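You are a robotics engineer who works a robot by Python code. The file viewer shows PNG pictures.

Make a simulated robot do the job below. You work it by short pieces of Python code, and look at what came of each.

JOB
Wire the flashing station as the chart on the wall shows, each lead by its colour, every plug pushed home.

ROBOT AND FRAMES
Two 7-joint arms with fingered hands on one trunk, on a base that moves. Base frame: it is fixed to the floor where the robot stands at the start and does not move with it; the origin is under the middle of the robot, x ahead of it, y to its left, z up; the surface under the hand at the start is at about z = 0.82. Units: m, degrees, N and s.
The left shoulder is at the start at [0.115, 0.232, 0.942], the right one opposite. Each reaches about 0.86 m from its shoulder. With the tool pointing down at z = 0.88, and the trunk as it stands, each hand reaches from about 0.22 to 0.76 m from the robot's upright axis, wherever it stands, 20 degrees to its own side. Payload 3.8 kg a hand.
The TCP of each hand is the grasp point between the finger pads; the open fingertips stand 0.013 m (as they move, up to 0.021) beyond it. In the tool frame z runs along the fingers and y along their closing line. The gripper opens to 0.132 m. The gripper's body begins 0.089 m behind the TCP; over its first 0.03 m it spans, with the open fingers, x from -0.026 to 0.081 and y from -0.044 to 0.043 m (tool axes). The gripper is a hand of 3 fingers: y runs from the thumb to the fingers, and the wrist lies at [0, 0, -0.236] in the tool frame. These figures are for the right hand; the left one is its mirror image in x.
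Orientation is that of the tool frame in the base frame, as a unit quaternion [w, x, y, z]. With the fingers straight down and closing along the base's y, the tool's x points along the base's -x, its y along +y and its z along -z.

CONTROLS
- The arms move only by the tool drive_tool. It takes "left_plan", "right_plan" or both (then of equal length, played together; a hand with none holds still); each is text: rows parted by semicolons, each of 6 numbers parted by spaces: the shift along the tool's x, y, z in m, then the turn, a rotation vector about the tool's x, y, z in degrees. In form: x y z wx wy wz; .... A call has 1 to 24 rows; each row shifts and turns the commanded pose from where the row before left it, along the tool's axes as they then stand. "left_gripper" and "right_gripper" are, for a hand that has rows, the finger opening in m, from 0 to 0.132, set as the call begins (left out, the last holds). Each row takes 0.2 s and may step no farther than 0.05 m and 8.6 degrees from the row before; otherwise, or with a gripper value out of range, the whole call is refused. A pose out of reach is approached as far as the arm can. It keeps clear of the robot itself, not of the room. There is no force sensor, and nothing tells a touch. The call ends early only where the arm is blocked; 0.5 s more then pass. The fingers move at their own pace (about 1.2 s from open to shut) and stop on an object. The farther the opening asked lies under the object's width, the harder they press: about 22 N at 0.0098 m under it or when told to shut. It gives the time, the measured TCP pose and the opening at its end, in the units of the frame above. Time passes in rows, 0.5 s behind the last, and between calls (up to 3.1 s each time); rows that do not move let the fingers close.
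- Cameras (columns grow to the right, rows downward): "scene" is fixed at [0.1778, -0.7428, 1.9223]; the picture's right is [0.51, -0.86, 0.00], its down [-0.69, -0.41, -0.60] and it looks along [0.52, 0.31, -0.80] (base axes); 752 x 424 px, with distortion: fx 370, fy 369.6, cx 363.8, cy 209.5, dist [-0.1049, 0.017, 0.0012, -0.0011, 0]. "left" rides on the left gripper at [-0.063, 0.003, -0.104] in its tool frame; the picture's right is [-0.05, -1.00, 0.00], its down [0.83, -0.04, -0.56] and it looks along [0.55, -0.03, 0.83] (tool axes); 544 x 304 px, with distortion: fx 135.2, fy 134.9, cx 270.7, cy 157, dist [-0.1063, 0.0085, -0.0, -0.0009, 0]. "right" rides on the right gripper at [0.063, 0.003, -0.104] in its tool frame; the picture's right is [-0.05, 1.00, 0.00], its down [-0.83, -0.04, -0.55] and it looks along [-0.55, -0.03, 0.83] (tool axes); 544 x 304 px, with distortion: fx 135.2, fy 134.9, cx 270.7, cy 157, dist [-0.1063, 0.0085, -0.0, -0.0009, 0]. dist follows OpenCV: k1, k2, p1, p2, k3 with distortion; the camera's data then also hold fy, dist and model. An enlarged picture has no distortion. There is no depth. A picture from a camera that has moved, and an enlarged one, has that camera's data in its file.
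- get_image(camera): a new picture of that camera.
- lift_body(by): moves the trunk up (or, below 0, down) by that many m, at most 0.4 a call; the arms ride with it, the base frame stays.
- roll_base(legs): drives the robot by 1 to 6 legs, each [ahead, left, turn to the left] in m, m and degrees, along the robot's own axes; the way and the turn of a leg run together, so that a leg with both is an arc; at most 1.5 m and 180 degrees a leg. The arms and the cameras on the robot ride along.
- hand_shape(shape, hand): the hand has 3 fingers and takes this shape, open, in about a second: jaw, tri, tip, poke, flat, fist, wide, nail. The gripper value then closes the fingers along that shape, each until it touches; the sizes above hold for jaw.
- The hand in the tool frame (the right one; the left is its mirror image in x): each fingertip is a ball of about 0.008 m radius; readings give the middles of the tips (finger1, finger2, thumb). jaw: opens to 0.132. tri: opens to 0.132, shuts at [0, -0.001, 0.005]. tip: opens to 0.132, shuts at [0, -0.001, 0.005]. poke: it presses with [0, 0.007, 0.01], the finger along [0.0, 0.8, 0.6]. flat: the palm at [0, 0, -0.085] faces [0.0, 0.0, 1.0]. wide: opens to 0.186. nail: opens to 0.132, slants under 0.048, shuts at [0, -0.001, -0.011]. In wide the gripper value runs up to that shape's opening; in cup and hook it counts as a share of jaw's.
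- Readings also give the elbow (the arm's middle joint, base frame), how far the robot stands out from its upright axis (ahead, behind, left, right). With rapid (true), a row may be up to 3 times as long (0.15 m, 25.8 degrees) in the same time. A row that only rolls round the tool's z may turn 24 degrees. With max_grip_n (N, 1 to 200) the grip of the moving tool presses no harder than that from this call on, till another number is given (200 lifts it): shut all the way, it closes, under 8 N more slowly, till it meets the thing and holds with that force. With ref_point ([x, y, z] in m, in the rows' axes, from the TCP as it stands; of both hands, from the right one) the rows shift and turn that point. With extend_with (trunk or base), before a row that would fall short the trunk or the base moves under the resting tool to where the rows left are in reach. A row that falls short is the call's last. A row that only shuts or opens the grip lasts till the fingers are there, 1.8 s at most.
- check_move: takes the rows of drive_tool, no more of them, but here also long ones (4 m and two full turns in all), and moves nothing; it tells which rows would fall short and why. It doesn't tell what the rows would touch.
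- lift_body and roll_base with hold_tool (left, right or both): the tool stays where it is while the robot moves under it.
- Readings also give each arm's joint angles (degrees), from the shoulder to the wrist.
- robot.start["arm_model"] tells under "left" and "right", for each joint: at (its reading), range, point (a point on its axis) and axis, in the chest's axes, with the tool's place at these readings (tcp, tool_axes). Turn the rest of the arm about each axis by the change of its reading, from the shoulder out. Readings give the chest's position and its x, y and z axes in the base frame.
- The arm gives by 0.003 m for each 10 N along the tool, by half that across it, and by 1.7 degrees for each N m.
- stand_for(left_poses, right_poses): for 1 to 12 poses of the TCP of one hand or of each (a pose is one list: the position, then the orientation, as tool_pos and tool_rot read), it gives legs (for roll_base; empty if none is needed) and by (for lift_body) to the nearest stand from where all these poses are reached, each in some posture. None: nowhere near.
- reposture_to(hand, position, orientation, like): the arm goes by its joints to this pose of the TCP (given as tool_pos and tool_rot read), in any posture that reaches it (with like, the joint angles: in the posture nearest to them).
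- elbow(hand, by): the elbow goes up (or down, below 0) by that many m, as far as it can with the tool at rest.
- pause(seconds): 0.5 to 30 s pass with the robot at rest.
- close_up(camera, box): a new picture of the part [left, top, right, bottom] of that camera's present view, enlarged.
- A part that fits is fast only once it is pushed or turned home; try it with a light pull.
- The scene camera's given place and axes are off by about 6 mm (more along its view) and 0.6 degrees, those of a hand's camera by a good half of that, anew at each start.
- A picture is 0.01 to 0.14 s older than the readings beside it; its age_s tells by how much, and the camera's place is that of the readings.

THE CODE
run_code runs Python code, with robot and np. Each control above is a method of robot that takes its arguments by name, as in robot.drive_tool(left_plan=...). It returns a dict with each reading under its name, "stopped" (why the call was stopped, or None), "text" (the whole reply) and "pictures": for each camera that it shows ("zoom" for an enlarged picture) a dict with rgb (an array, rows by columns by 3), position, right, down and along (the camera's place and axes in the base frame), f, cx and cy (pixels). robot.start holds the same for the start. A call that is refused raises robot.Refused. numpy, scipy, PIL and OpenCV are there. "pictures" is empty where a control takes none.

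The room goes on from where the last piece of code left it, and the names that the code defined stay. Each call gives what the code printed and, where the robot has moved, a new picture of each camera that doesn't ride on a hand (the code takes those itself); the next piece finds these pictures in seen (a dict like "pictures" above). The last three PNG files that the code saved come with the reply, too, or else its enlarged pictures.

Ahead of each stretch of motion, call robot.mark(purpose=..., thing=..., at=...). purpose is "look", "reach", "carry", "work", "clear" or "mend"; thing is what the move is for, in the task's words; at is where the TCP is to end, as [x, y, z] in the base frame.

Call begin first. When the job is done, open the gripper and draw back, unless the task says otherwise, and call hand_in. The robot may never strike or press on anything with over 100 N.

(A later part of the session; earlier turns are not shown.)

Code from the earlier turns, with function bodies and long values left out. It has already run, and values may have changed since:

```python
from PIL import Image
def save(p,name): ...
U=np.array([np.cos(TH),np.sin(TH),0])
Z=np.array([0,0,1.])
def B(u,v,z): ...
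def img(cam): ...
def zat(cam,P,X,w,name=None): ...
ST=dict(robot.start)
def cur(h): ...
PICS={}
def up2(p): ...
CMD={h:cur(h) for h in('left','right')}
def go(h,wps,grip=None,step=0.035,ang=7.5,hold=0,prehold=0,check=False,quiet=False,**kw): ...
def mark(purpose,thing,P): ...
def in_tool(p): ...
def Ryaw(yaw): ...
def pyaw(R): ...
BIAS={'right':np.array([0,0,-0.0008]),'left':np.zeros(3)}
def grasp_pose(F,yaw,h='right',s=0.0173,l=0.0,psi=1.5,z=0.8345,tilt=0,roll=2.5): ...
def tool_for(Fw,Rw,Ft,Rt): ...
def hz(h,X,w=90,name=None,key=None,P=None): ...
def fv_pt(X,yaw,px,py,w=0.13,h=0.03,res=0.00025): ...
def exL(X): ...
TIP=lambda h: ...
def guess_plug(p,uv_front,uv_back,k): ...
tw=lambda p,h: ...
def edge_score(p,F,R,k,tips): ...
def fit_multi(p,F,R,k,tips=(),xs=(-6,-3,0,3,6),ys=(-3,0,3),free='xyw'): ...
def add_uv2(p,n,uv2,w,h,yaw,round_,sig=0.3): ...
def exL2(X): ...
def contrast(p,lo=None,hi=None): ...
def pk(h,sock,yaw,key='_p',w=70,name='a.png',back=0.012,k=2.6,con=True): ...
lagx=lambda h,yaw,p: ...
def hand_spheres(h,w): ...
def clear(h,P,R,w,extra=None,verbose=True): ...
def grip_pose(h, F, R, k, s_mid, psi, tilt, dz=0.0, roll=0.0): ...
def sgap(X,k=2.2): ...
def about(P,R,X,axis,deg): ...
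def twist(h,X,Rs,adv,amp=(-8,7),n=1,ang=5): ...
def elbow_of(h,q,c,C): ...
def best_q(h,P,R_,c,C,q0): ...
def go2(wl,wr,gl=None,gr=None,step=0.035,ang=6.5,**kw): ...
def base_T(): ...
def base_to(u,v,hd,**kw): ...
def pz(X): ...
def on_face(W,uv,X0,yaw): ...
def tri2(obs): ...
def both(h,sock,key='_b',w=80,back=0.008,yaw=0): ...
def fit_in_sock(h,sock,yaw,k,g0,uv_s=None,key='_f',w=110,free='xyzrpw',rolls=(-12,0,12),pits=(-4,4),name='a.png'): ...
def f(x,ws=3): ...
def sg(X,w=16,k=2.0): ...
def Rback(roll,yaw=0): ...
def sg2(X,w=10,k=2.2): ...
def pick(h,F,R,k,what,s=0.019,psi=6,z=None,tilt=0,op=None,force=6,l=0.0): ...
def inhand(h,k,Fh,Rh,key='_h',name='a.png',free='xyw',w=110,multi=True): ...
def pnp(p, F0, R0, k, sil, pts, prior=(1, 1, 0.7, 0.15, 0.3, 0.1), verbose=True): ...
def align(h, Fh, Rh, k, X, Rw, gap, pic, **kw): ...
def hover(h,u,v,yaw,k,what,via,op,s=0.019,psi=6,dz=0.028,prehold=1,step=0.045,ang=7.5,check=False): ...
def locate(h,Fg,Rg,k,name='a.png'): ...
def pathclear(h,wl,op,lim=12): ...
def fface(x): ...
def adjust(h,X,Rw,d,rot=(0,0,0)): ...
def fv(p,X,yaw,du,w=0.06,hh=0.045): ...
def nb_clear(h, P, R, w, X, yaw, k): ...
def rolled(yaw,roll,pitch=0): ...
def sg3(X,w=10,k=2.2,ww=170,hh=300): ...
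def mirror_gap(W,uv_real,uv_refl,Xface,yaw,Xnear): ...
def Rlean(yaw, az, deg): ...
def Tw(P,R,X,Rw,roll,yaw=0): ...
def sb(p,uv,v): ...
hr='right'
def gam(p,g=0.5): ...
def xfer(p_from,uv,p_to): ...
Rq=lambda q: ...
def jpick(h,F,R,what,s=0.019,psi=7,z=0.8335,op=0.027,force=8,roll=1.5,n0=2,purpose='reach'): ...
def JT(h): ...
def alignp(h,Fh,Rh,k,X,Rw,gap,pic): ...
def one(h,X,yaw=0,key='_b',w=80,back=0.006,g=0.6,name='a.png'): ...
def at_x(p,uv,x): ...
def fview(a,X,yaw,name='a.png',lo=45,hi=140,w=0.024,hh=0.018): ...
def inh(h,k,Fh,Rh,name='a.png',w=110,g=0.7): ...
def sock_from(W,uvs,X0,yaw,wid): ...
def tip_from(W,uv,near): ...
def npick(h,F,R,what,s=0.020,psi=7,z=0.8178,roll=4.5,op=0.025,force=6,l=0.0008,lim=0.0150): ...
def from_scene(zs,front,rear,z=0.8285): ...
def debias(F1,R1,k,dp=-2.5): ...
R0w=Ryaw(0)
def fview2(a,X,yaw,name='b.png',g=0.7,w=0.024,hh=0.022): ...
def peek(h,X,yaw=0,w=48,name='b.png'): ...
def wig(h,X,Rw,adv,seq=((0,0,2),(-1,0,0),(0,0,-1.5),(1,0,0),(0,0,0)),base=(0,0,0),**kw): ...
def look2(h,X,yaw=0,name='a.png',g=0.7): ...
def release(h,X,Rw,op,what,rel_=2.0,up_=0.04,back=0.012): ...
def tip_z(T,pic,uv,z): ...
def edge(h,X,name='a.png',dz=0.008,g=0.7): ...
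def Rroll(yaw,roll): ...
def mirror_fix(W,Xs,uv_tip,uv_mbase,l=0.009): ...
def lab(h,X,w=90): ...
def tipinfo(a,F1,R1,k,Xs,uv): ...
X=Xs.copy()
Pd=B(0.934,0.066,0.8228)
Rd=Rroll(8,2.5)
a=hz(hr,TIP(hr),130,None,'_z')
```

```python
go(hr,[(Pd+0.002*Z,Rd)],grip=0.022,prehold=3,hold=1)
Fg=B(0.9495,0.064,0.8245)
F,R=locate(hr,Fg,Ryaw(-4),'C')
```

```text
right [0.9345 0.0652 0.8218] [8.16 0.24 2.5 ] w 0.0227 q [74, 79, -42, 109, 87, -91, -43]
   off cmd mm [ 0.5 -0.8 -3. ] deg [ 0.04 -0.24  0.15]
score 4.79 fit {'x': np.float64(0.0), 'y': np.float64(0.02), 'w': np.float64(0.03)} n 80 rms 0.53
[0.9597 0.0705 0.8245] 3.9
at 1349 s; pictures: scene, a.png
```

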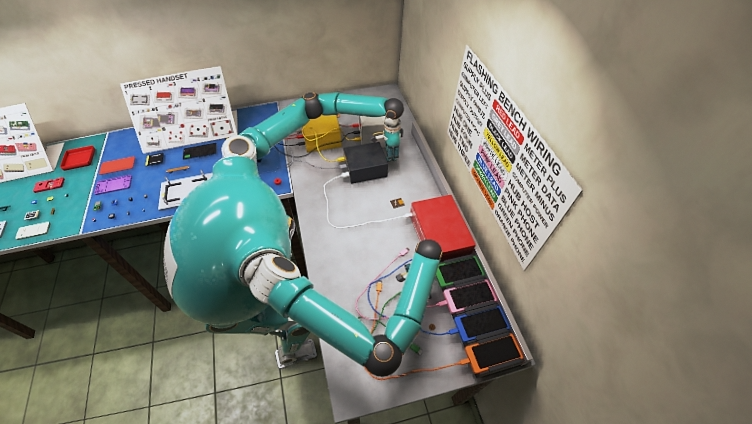

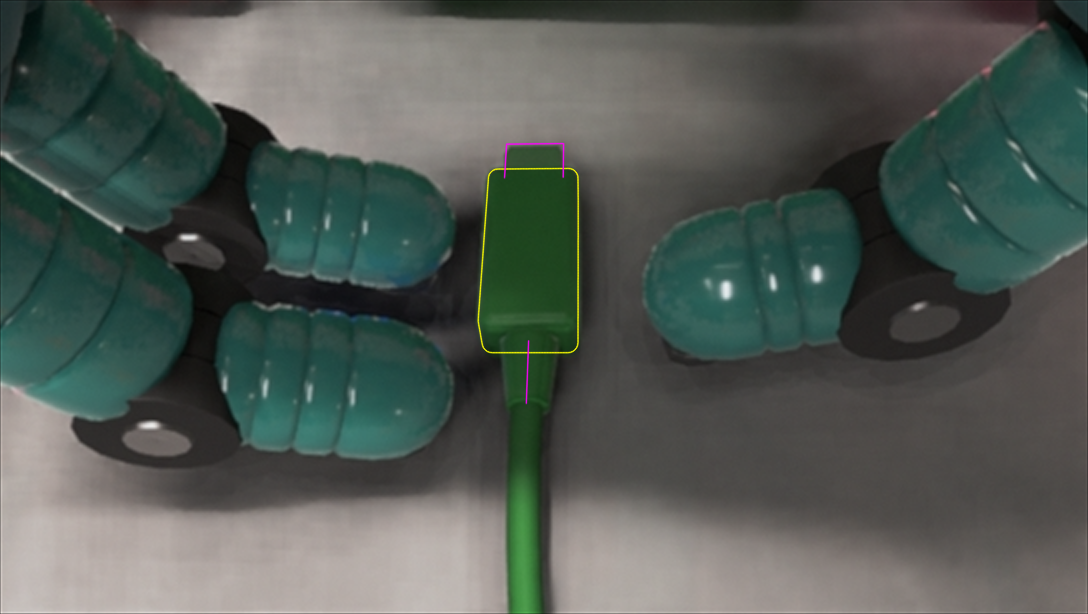

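```python
Pg,Rg=grasp_pose(F,pyaw(R),hr,s=0.0200,psi=7,z=0.8176,roll=3.5,tilt=0,l=0.0006)
mark('mend','green lead, small plug (grip anew)',Pg)
go(hr,[(Pg+0.004*Z,Rg),(Pg,Rg)],step=0.02)
go(hr,[],grip=0.0,hold=1,max_grip_n=6,quiet=True);print(ST[hr+'_gripper_width'])
Pm,Rm_=cur(hr);Fh0=CMD[hr][1].T@(F-CMD[hr][0]);Fh0[2]=(Rm_.T@(F-Pm))[2];Rh0=Rm_.T@R
F1,R1=inhand(hr,'C',Fh0,Rh0)
```

```text
right [0.9422 0.0692 0.8169] [10.97  0.61  3.43] w 0.0229 q [74, 78, -42, 107, 87, -90, -46]
   off cmd mm [ 2.5 -0.5 -0.7] deg [-0.01 -0.19  0.05]
0.0094
score 4.35 fit {'x': np.float64(-0.01), 'y': np.float64(-0.0), 'w': np.float64(-0.05)} n 52 rms 0.51
in hand [-19.2  -3.6  -7.2] rpw [-3.4  0.5 -9. ] [[12.6, 11.1, -11.0], [-12.5, 11.7, -11.1], [0.2, -14.7, -13.7]]
at 1353 s; pictures: scene, a.png
```

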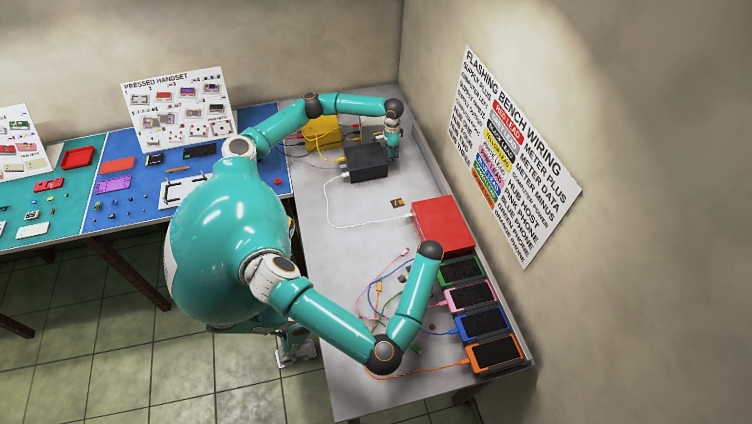

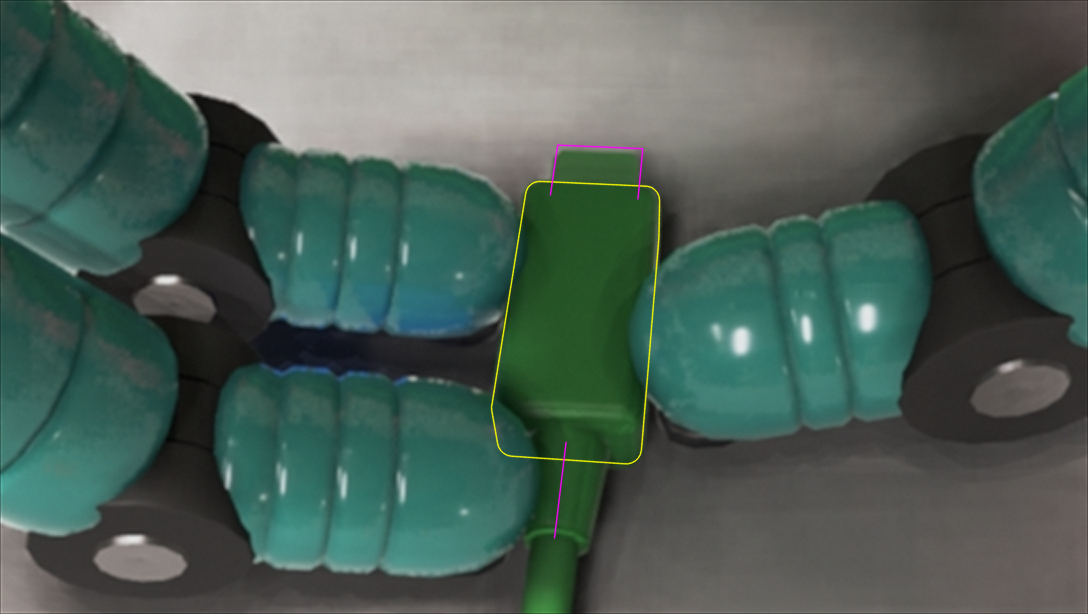

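```python
Pt,Rt=tool_for(X-(0.0065+0.0035)*U+0.0012*Z,R0w,F1,R1);Pt=Pt-BIAS[hr]
P0,R0=CMD[hr]
mark('carry','green lead, small plug to the green phone',Pt)
go(hr,[(P0+0.008*Z,R0),(P0+0.016*Z+0.002*U,R0),(Pt-0.008*U-0.002*Z,Rt),(Pt,Rt)],step=0.02)
a=peek(hr,X-0.001*Z,0)
```

```text
right [0.9655 0.0673 0.8553] [9.39 1.08 3.36] w 0.0076 q [79, 76, -41, 102, 89, -95, -48]
   off cmd mm [ 0.5  0.5 -0.6] deg [ 0.06 -0.3   0.36]
lag -0.9 [ 1.3 -1.  -1.3] cam [-92. -10.  96.] [[12.6, 11.1, -11.0], [-12.5, 11.7, -11.1], [0.7, -14.5, -11.3]]
at 1356 s; pictures: scene, b.png
```

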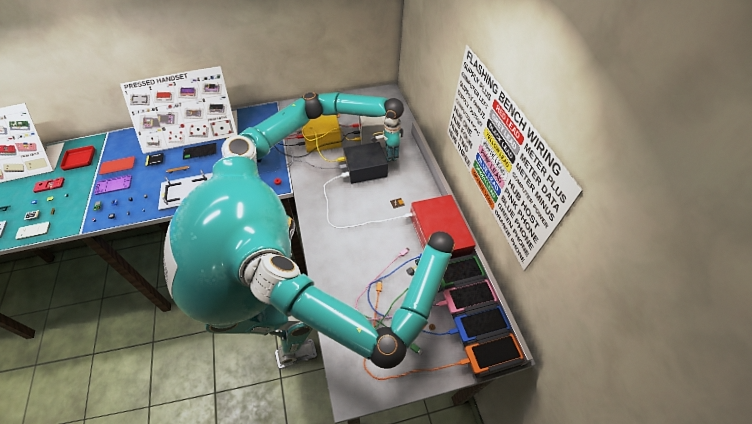

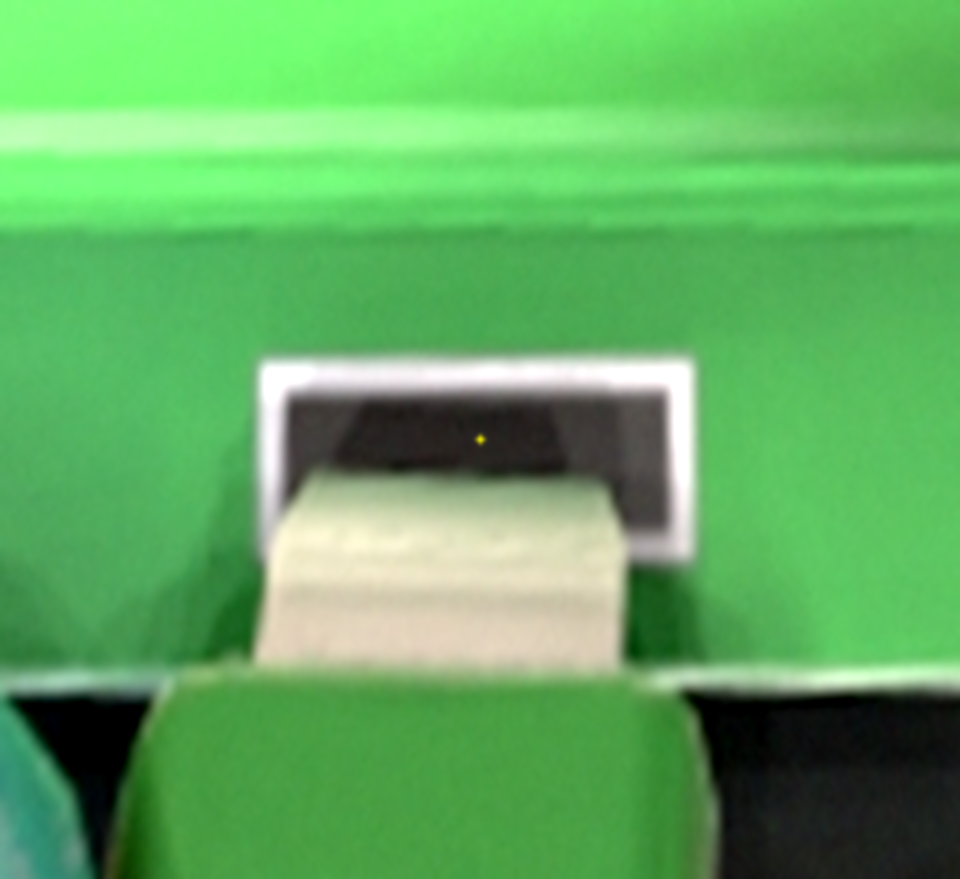

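```python
mark('work','green lead, small plug into the green phone',CMD[hr][0]+0.010*U)
go(hr,[adjust(hr,X,R0w,(1.4,-0.1,-1.2))])
a=peek(hr,X-0.001*Z,0)
```

```text
right [0.9676 0.0663 0.8532] [9.28 1.18 3.4 ] w 0.0076 q [79, 76, -41, 101, 88, -95, -48]
   off cmd mm [ 1.2 -0.3 -1.5] deg [ 0.11 -0.4   0.25]
lag -0.9 [ 0.5  0.2 -1.9] cam [-91. -10.  95.] [[12.6, 11.1, -11.0], [-12.5, 11.7, -11.1], [0.7, -14.5, -11.3]]
at 1359 s; pictures: scene, b.png
```

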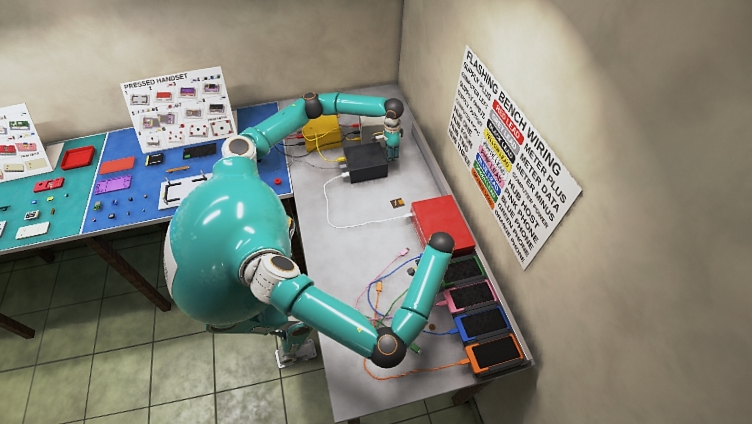

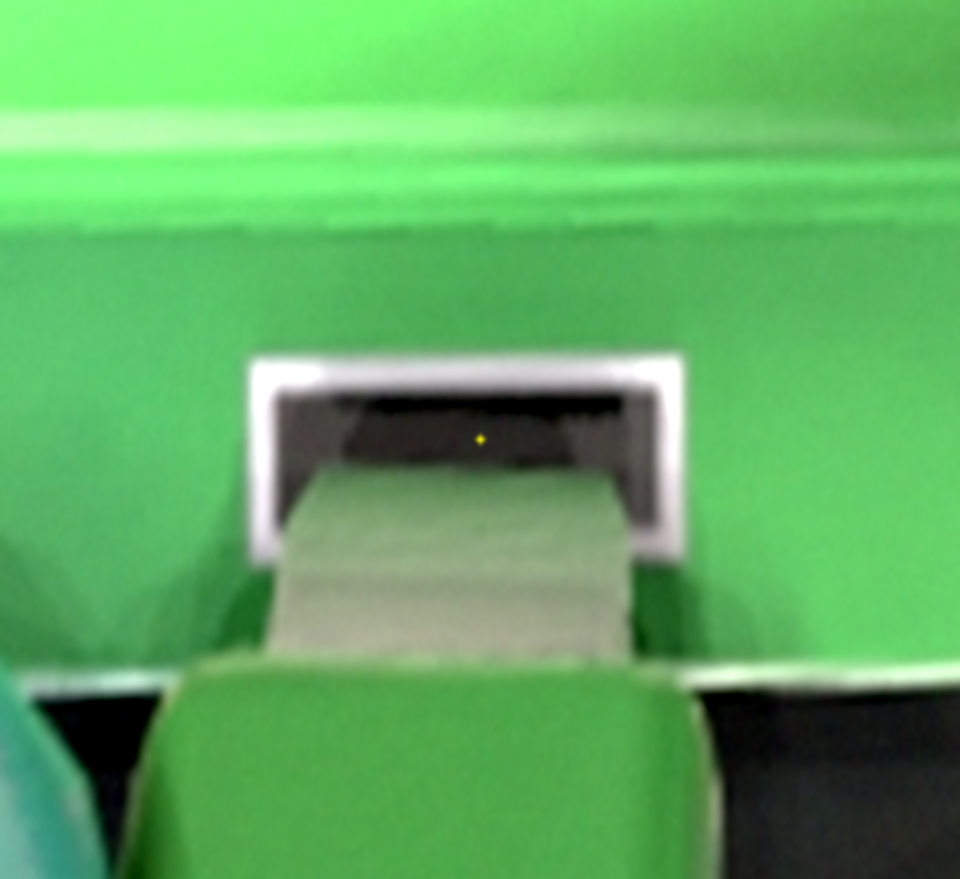

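```python
go(hr,[adjust(hr,X,R0w,(0.7,0.1,-0.5)),adjust(hr,X,R0w,(3.0,0.1,-0.5))])
a=peek(hr,X-0.001*Z,0)
```

```text
right [0.9714 0.066  0.8536] [9.28 1.18 3.4 ] w 0.0078 q [79, 76, -42, 101, 88, -95, -48]
   off cmd mm [ 2.  -0.7 -0.6] deg [ 0.11 -0.4   0.25]
lag -1.4 [ 0.7 -0.7 -0.9] cam [-88. -10.  94.] [[12.2, 10.7, -10.9], [-12.5, 11.7, -11.1], [0.7, -14.5, -11.3]]
at 1363 s; pictures: scene, b.png
```

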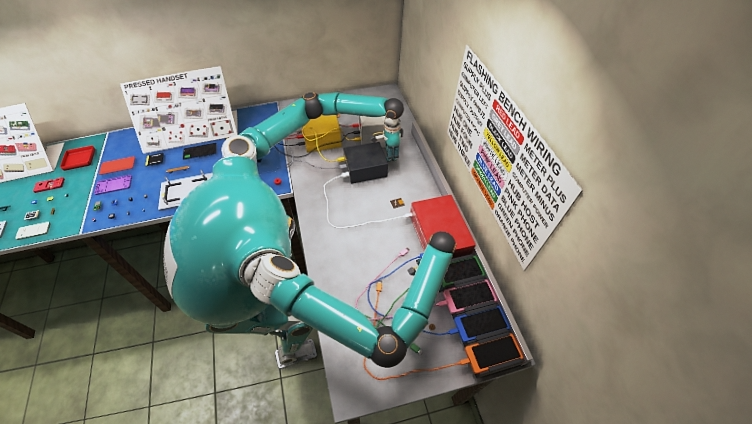

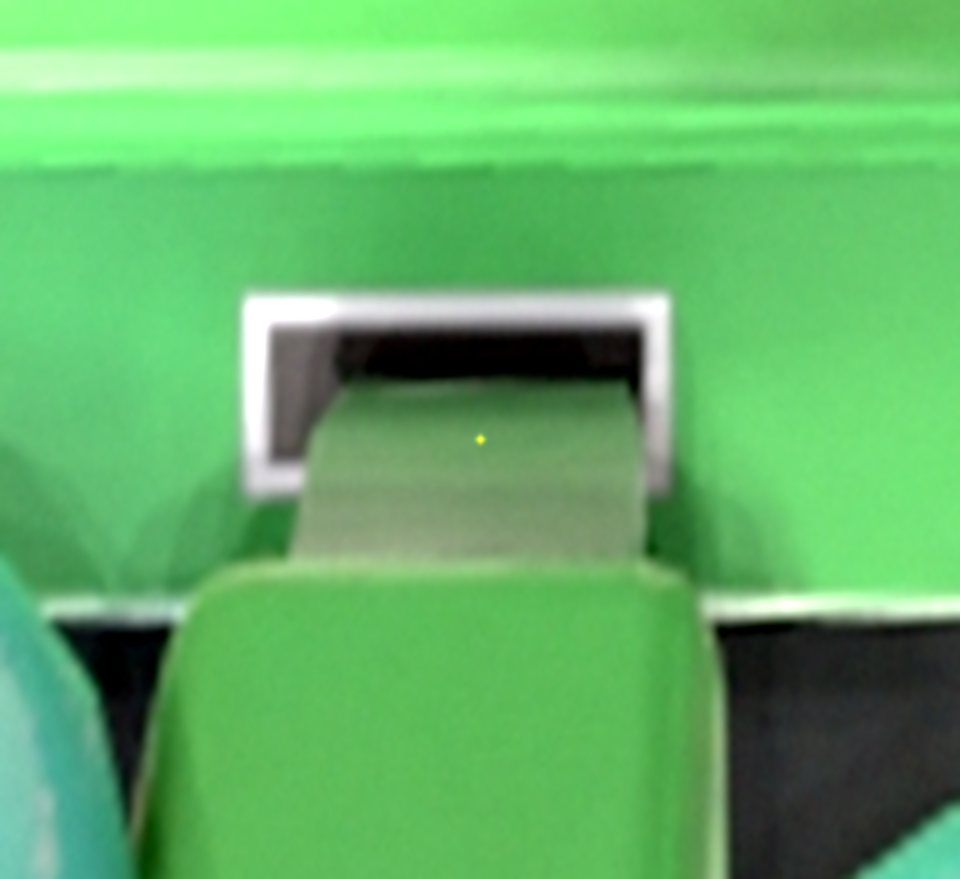

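```python
go(hr,[adjust(hr,X,R0w,(-2.0,0.2,0.3)),adjust(hr,X,R0w,(-1.7,0.5,0.7))])
a=peek(hr,X-0.001*Z,0)
```

```text
right [0.9679 0.0664 0.8536] [9.28 1.18 3.4 ] w 0.0078 q [79, 76, -41, 101, 88, -95, -48]
   off cmd mm [ 0.2 -0.8 -1.3] deg [ 0.11 -0.4   0.25]
lag -0.1 [-0.  -1.  -0.2] cam [-90. -10.  95.] [[12.1, 11.6, -10.8], [-12.5, 11.7, -11.1], [0.7, -14.5, -11.3]]
at 1368 s; pictures: scene, b.png
```

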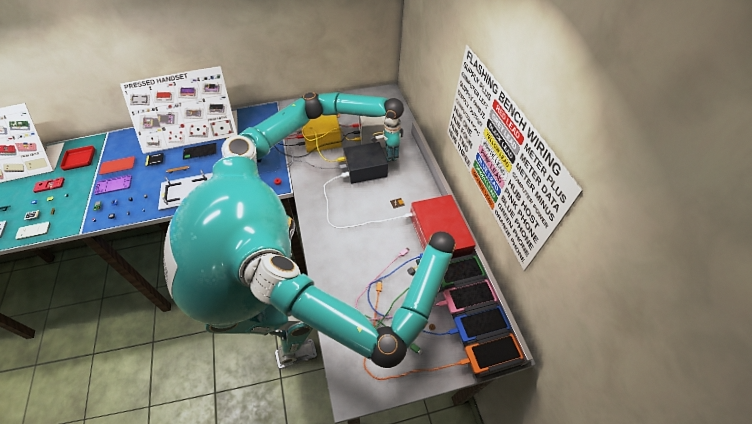

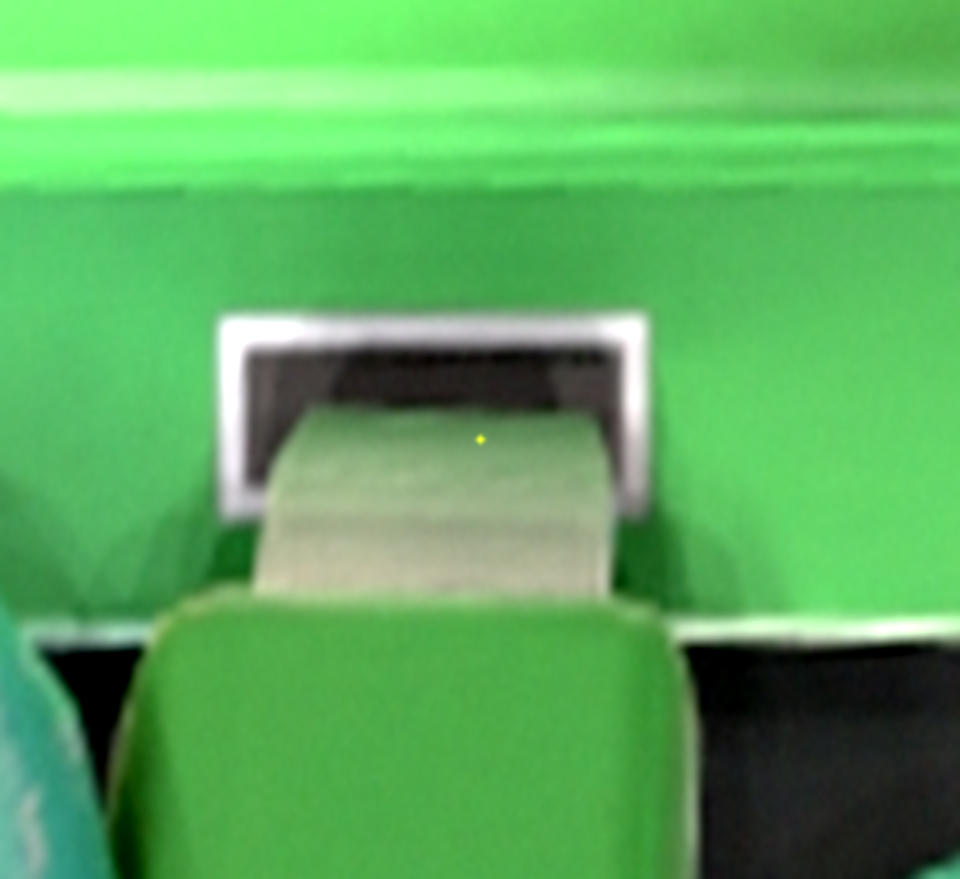

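```python
go(hr,[adjust(hr,X,R0w,(1.1,0.5,-0.3))])
a=peek(hr,X-0.001*Z,0)
```

```text
right [0.9702 0.0666 0.8521] [9.28 1.18 3.4 ] w 0.0078 q [79, 76, -42, 101, 88, -95, -48]
   off cmd mm [ 1.4 -1.1 -2.5] deg [ 0.11 -0.4   0.25]
lag -1.6 [ 1.7 -0.4 -1. ] cam [-88.  -9.  95.] [[12.1, 11.6, -10.8], [-12.5, 11.7, -11.1], [0.7, -14.5, -11.3]]
at 1371 s; pictures: scene, b.png
```

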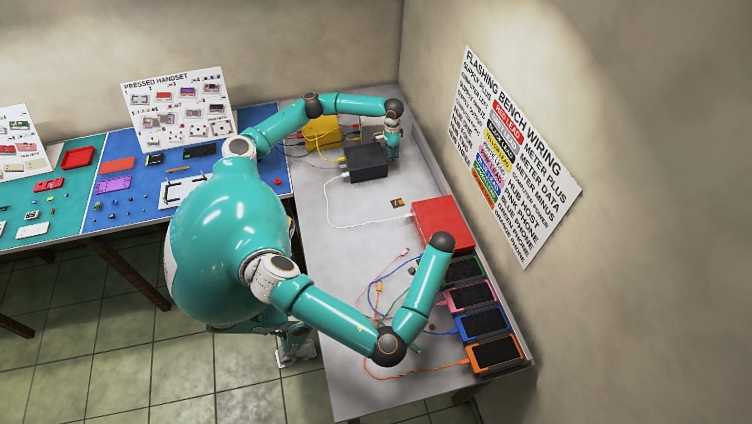

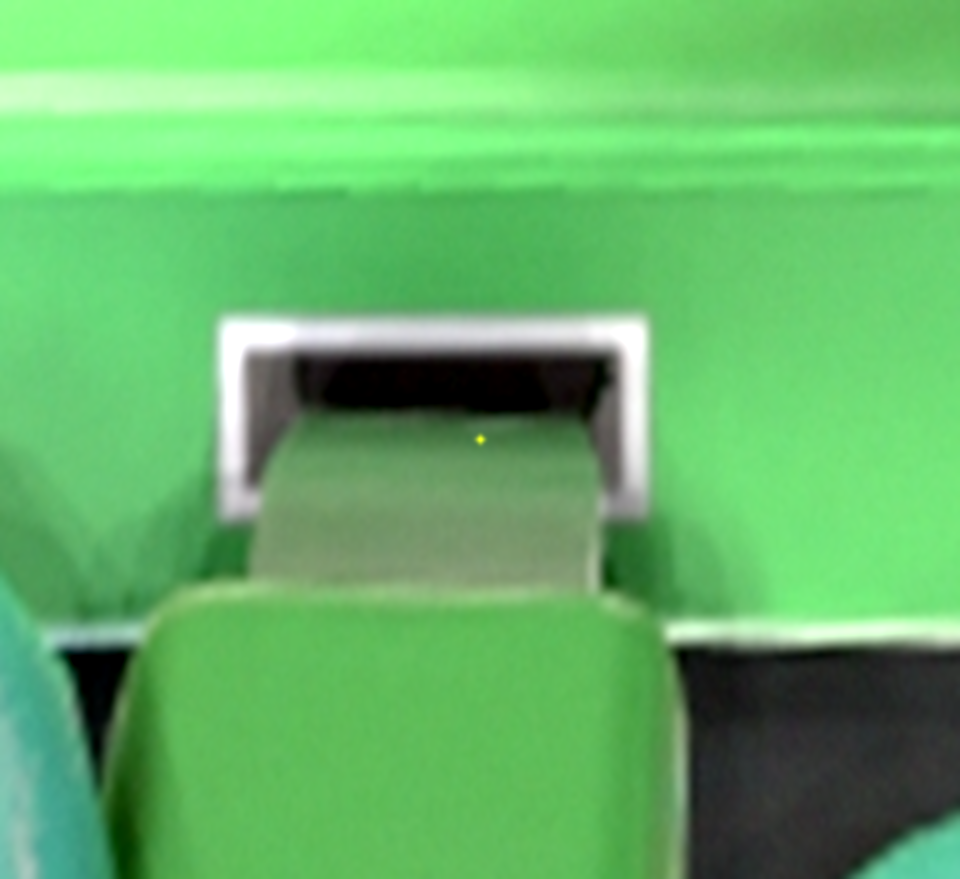

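```python
old=PICS['_h']
a=hz(hr,TIP(hr),110,None,'_h2')
i0=gam(up2(old),0.7)['rgb'][60:614,330:800];i1=gam(up2(a),0.7)['rgb'][60:614,330:800]
Image.fromarray(np.hstack([i0,i1])).resize((1410,831),Image.BICUBIC).save('a.png');print(old['cx'],a['cx'],old['f'],a['f'],in_tool(old)['along'],in_tool(a)['along'])
```

```text
277.7 278.4 651.4 651.4 [-0.55489312 -0.03251931  0.83128583] [-0.55489312 -0.03251931  0.83128583]
at 1374 s; pictures: a.png
```

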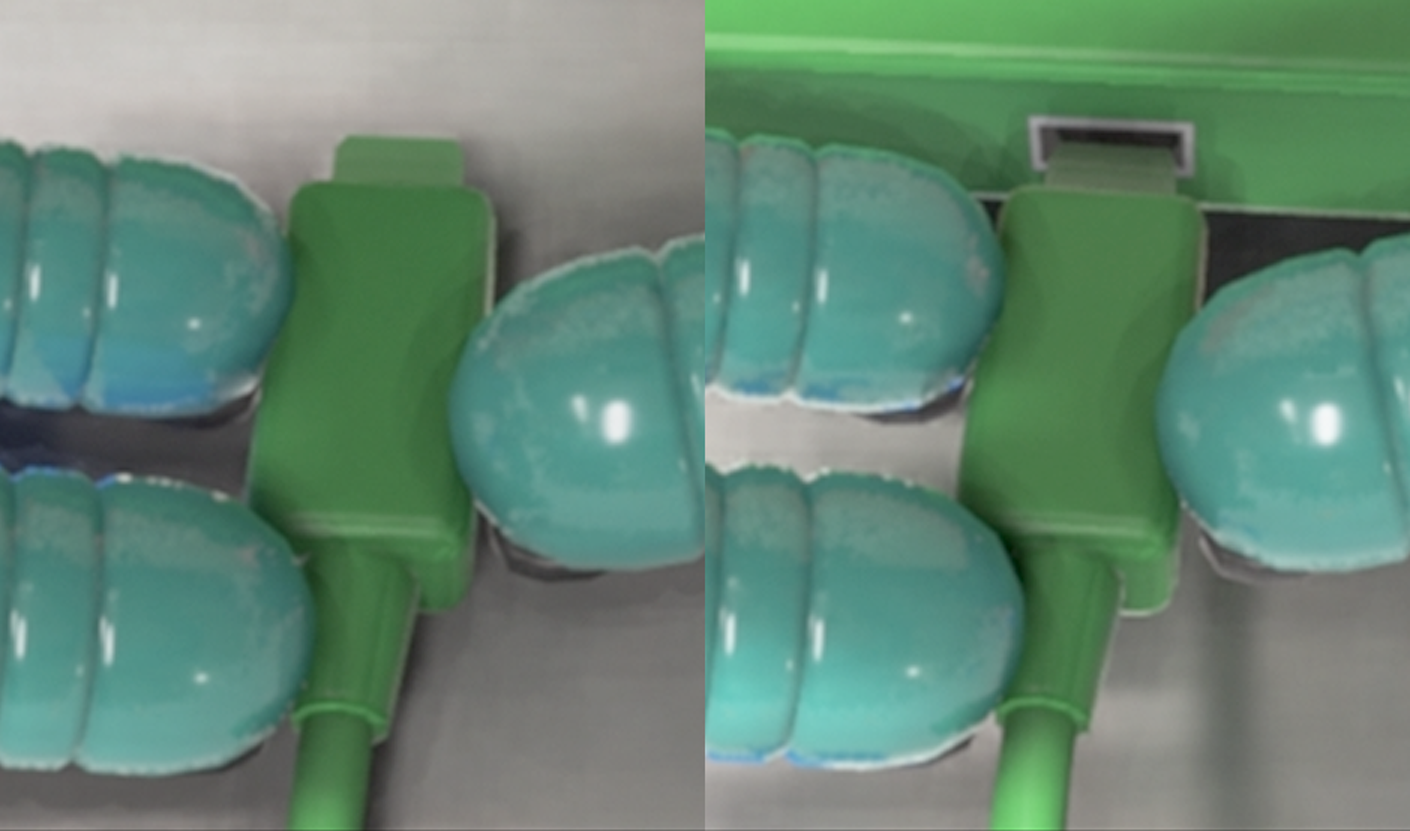

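```python
go(hr,[adjust(hr,X,R0w,(0.3,0.2,0.45)),adjust(hr,X,R0w,(2.2,0.25,0.5))])
a=peek(hr,X-0.001*Z,0)
```

```text
right [0.9704 0.0686 0.8544] [9.28 1.18 3.4 ] w 0.0078 q [80, 76, -42, 100, 88, -96, -48]
   off cmd mm [-0.6  0.6 -0.7] deg [ 0.11 -0.4   0.25]
lag 0.0 [ 0.5  0.4 -1.9] cam [-86.  -9.  95.] [[12.1, 11.6, -10.8], [-12.5, 11.7, -11.1], [0.7, -14.5, -11.3]]
at 1378 s; pictures: scene, b.png
```

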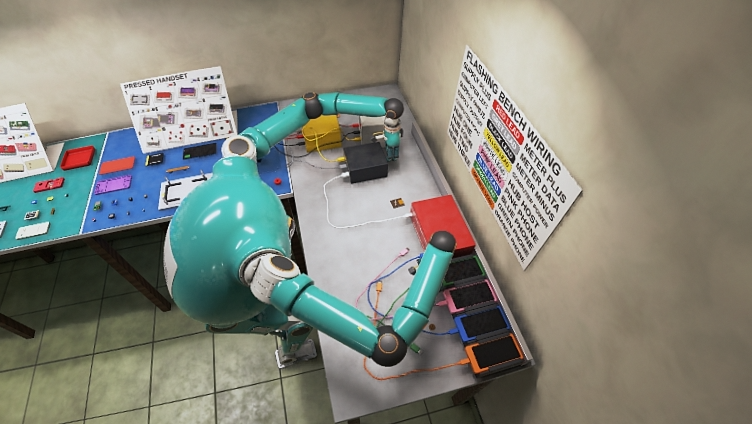

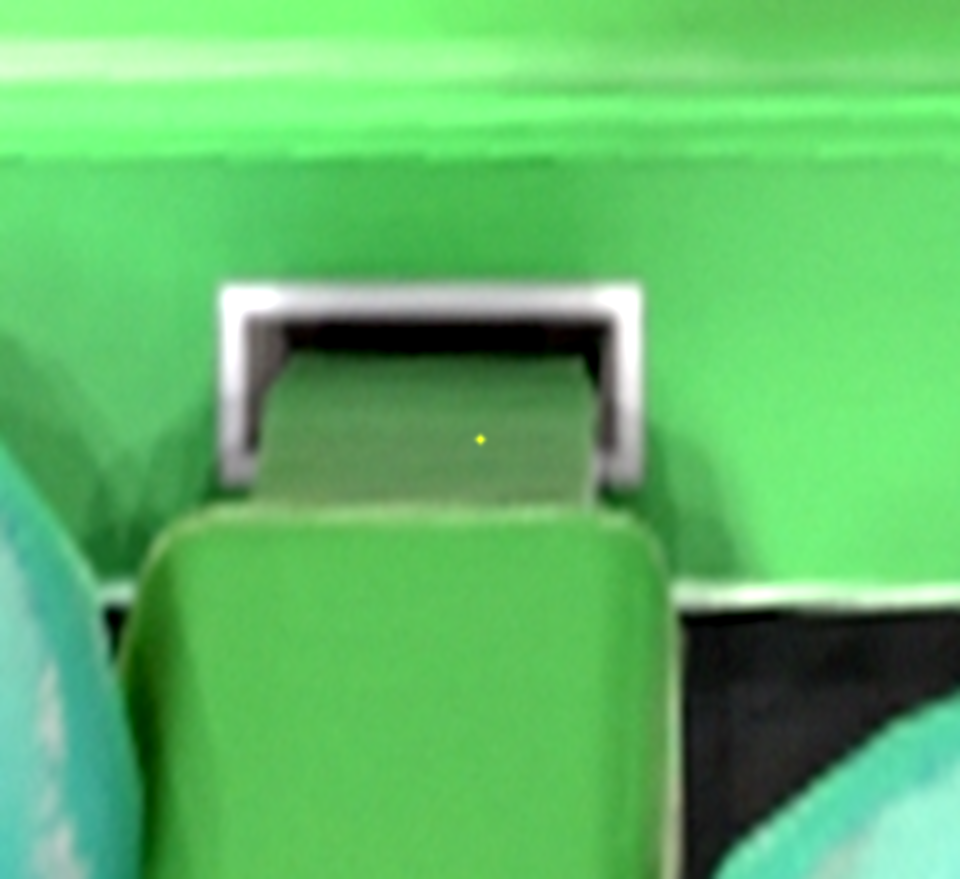

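```python
go(hr,[adjust(hr,X,R0w,(1.2,0.0,0.1),rot=(0,-1.5,0))],quiet=True)
go(hr,[],grip=0.0,hold=1,max_grip_n=16,quiet=True);print(np.round(np.array(ST[hr+'_fingertips'])*1e3,1).tolist())
wig(hr,X,R0w,4.5,seq=((0,0,1.5),(-1,0,0),(0,0,-1.5),(1,0,0),(0,0,0)))
a=peek(hr,X+0.002*Z,0)
```

```text
[[12.3, 9.3, -10.9], [-12.1, 9.9, -10.8], [0.7, -14.5, -11.3]]
right [0.9762 0.0676 0.852 ] [9.44 2.53 3.72] w 0.0051 q [79, 76, -42, 100, 87, -94, -49]
   off cmd mm [-0.7 -0.4 -2.6] deg [ 0.63 -0.18  0.33]
lag 1.5 [-2.3 -1.4 -1.3] cam [-82. -10.  90.] [[12.3, 9.3, -10.9], [-12.1, 9.9, -10.8], [0.7, -14.5, -11.3]]
at 1385 s; pictures: scene, b.png
```

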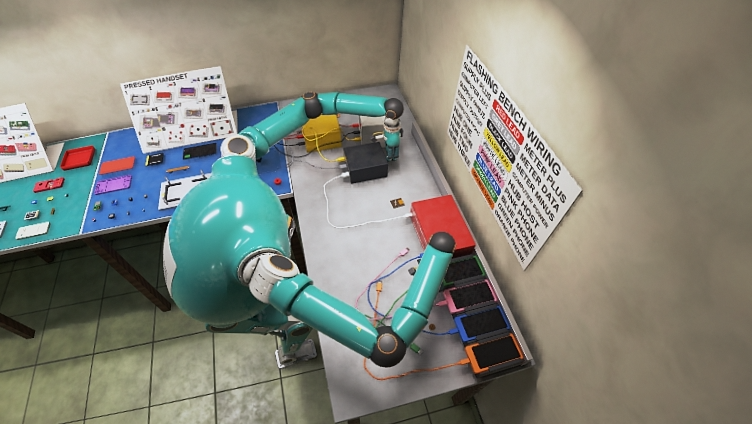

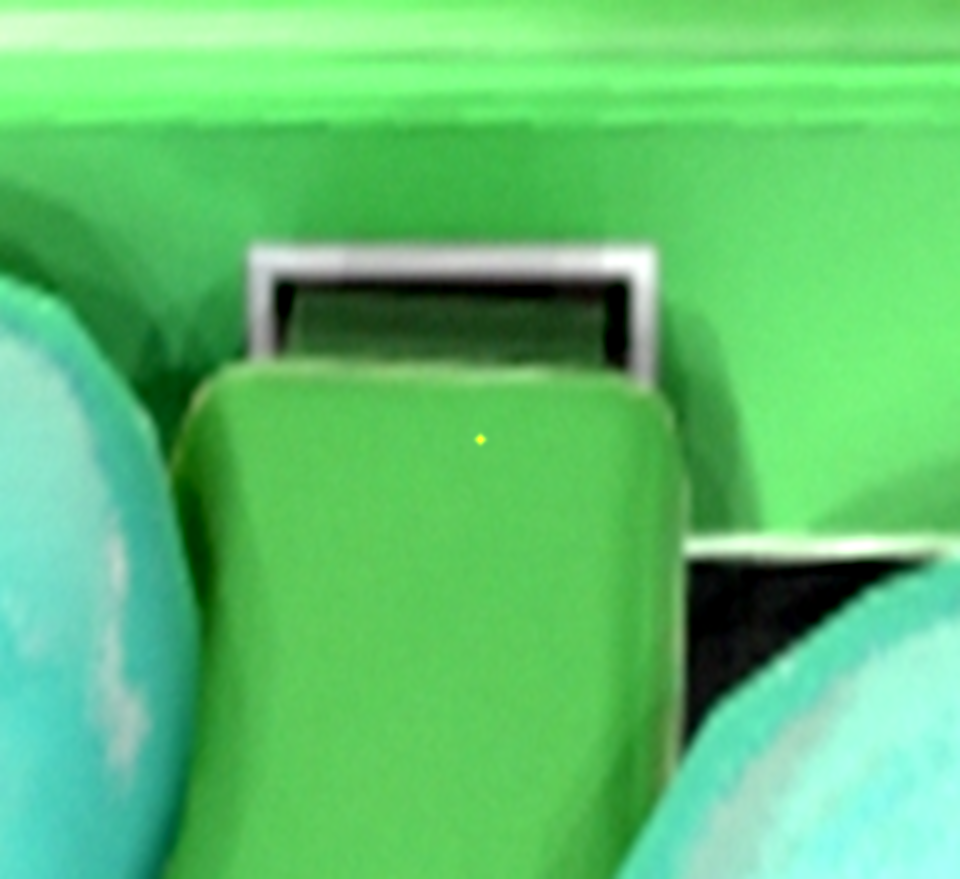

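```python
wig(hr,X,R0w,5.0,base=(-0.5,0,0.7))
a=edge(hr,X,dz=0.006)
```

```text
right [0.9782 0.0669 0.8529] [9.92 2.46 2.83] w 0.0052 q [79, 75, -43, 99, 86, -94, -49]
   off cmd mm [-3.6 -0.7 -1.7] deg [ 0.26 -0.25  0.12]
lag 3.4 [-78.  -9.  92.] [[11.7, 9.9, -11.1], [-12.1, 9.9, -10.8], [0.7, -14.5, -11.3]]
at 1389 s; pictures: scene, a.png
```

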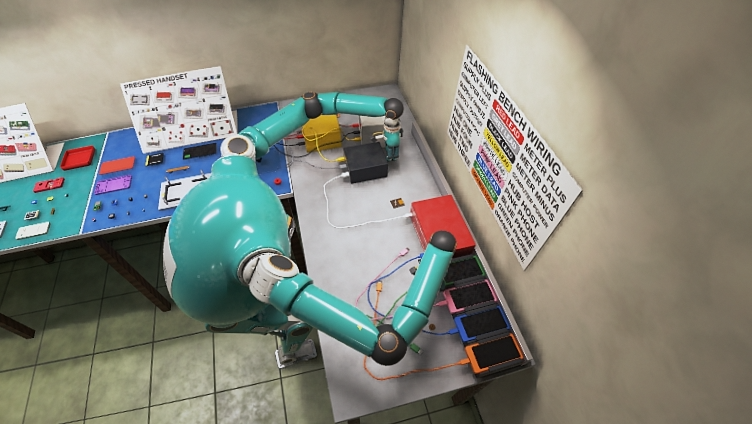

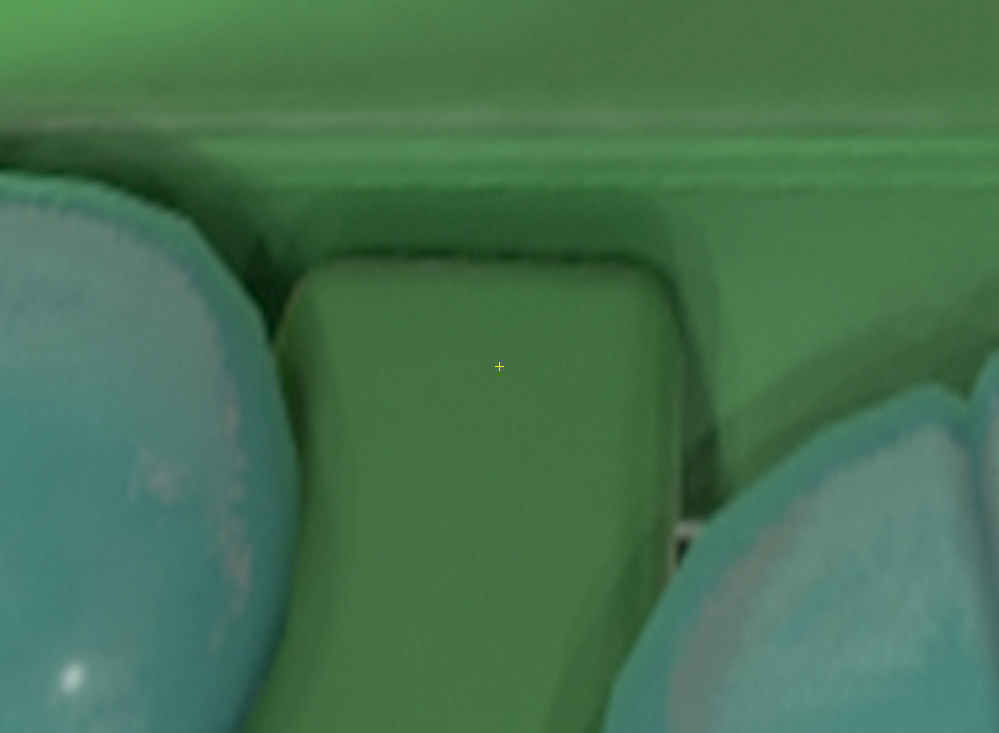

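```python
wig(hr,X,R0w,2.0,seq=((0,0,1.5),(0,0,-1.2),(0,0,0)))
a=edge(hr,X,name='a.png',dz=0.008)
go(hr,[adjust(hr,X,R0w,(-9.0,0,0))],step=0.006)
a=edge(hr,X,name='b.png',dz=-0.001)
Image.fromarray(np.hstack([np.asarray(Image.open('a.png'))[:,200:900],np.asarray(Image.open('b.png'))[:,200:900]])).save('c.png');import os;os.remove('a.png');os.remove('b.png')
```

```text
right [0.9784 0.0671 0.8528] [10.03  2.43  2.94] w 0.0052 q [79, 75, -43, 99, 86, -94, -50]
   off cmd mm [-5.5 -0.6 -1.8] deg [ 0.36 -0.2   0.23]
lag 5.3 [-75. -10.  92.] [[11.7, 9.9, -11.1], [-12.1, 9.9, -10.8], [0.7, -14.5, -11.3]]
right [0.9764 0.0672 0.8521] [9.9  2.83 2.83] w 0.0051 q [79, 76, -42, 101, 86, -94, -49]
   off cmd mm [ 1.5 -0.5 -2.5] deg [ 0.32 -0.61  0.08]
lag -1.6 [-85. -10.  92.] [[12.4, 8.9, -11.4], [-12.1, 9.9, -10.8], [0.7, -14.5, -11.3]]
at 1397 s; pictures: scene, c.png
```

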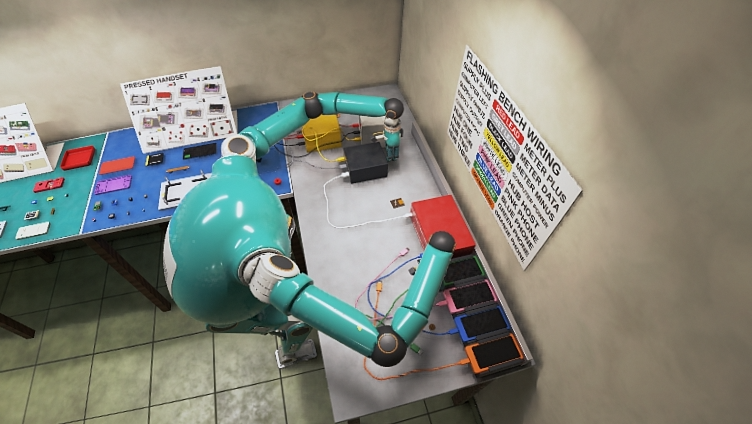

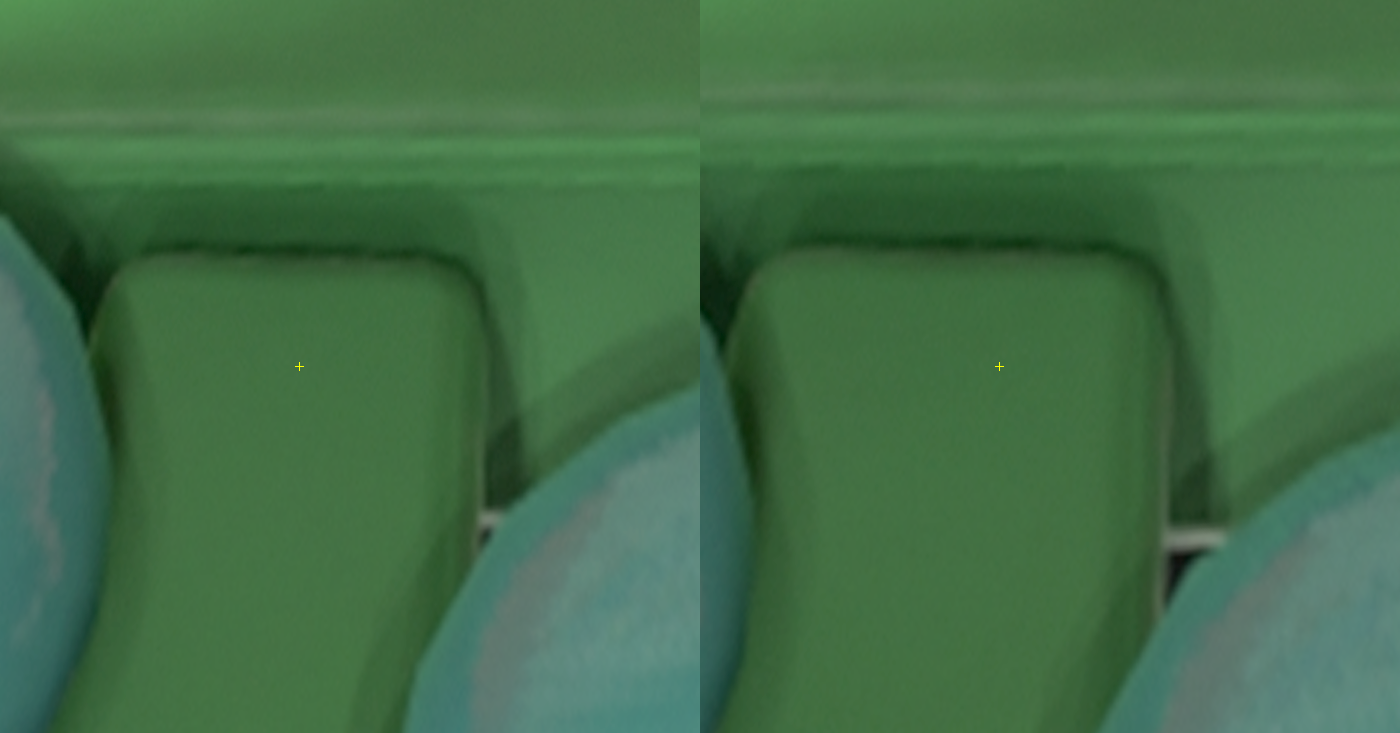

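```python
go(hr,[adjust(hr,X,R0w,(-2.0,0,0))],step=0.006)
a=edge(hr,X,name='a.png',dz=-0.003)
sc=img('scene');zs=zat('scene',sc,B(0.85,0.08,0.825),200,'b.png')
```

```text
right [0.9735 0.0661 0.8532] [10.04  2.58  2.87] w 0.005 q [78, 76, -42, 101, 87, -94, -49]
   off cmd mm [ 0.6 -1.5 -1.4] deg [ 0.31 -0.36  0.23]
lag -1.0 [-87. -10.  92.] [[12.4, 8.9, -11.4], [-12.1, 9.8, -10.0], [0.7, -14.5, -11.3]]
at 1403 s; pictures: scene, a.png, b.png
```

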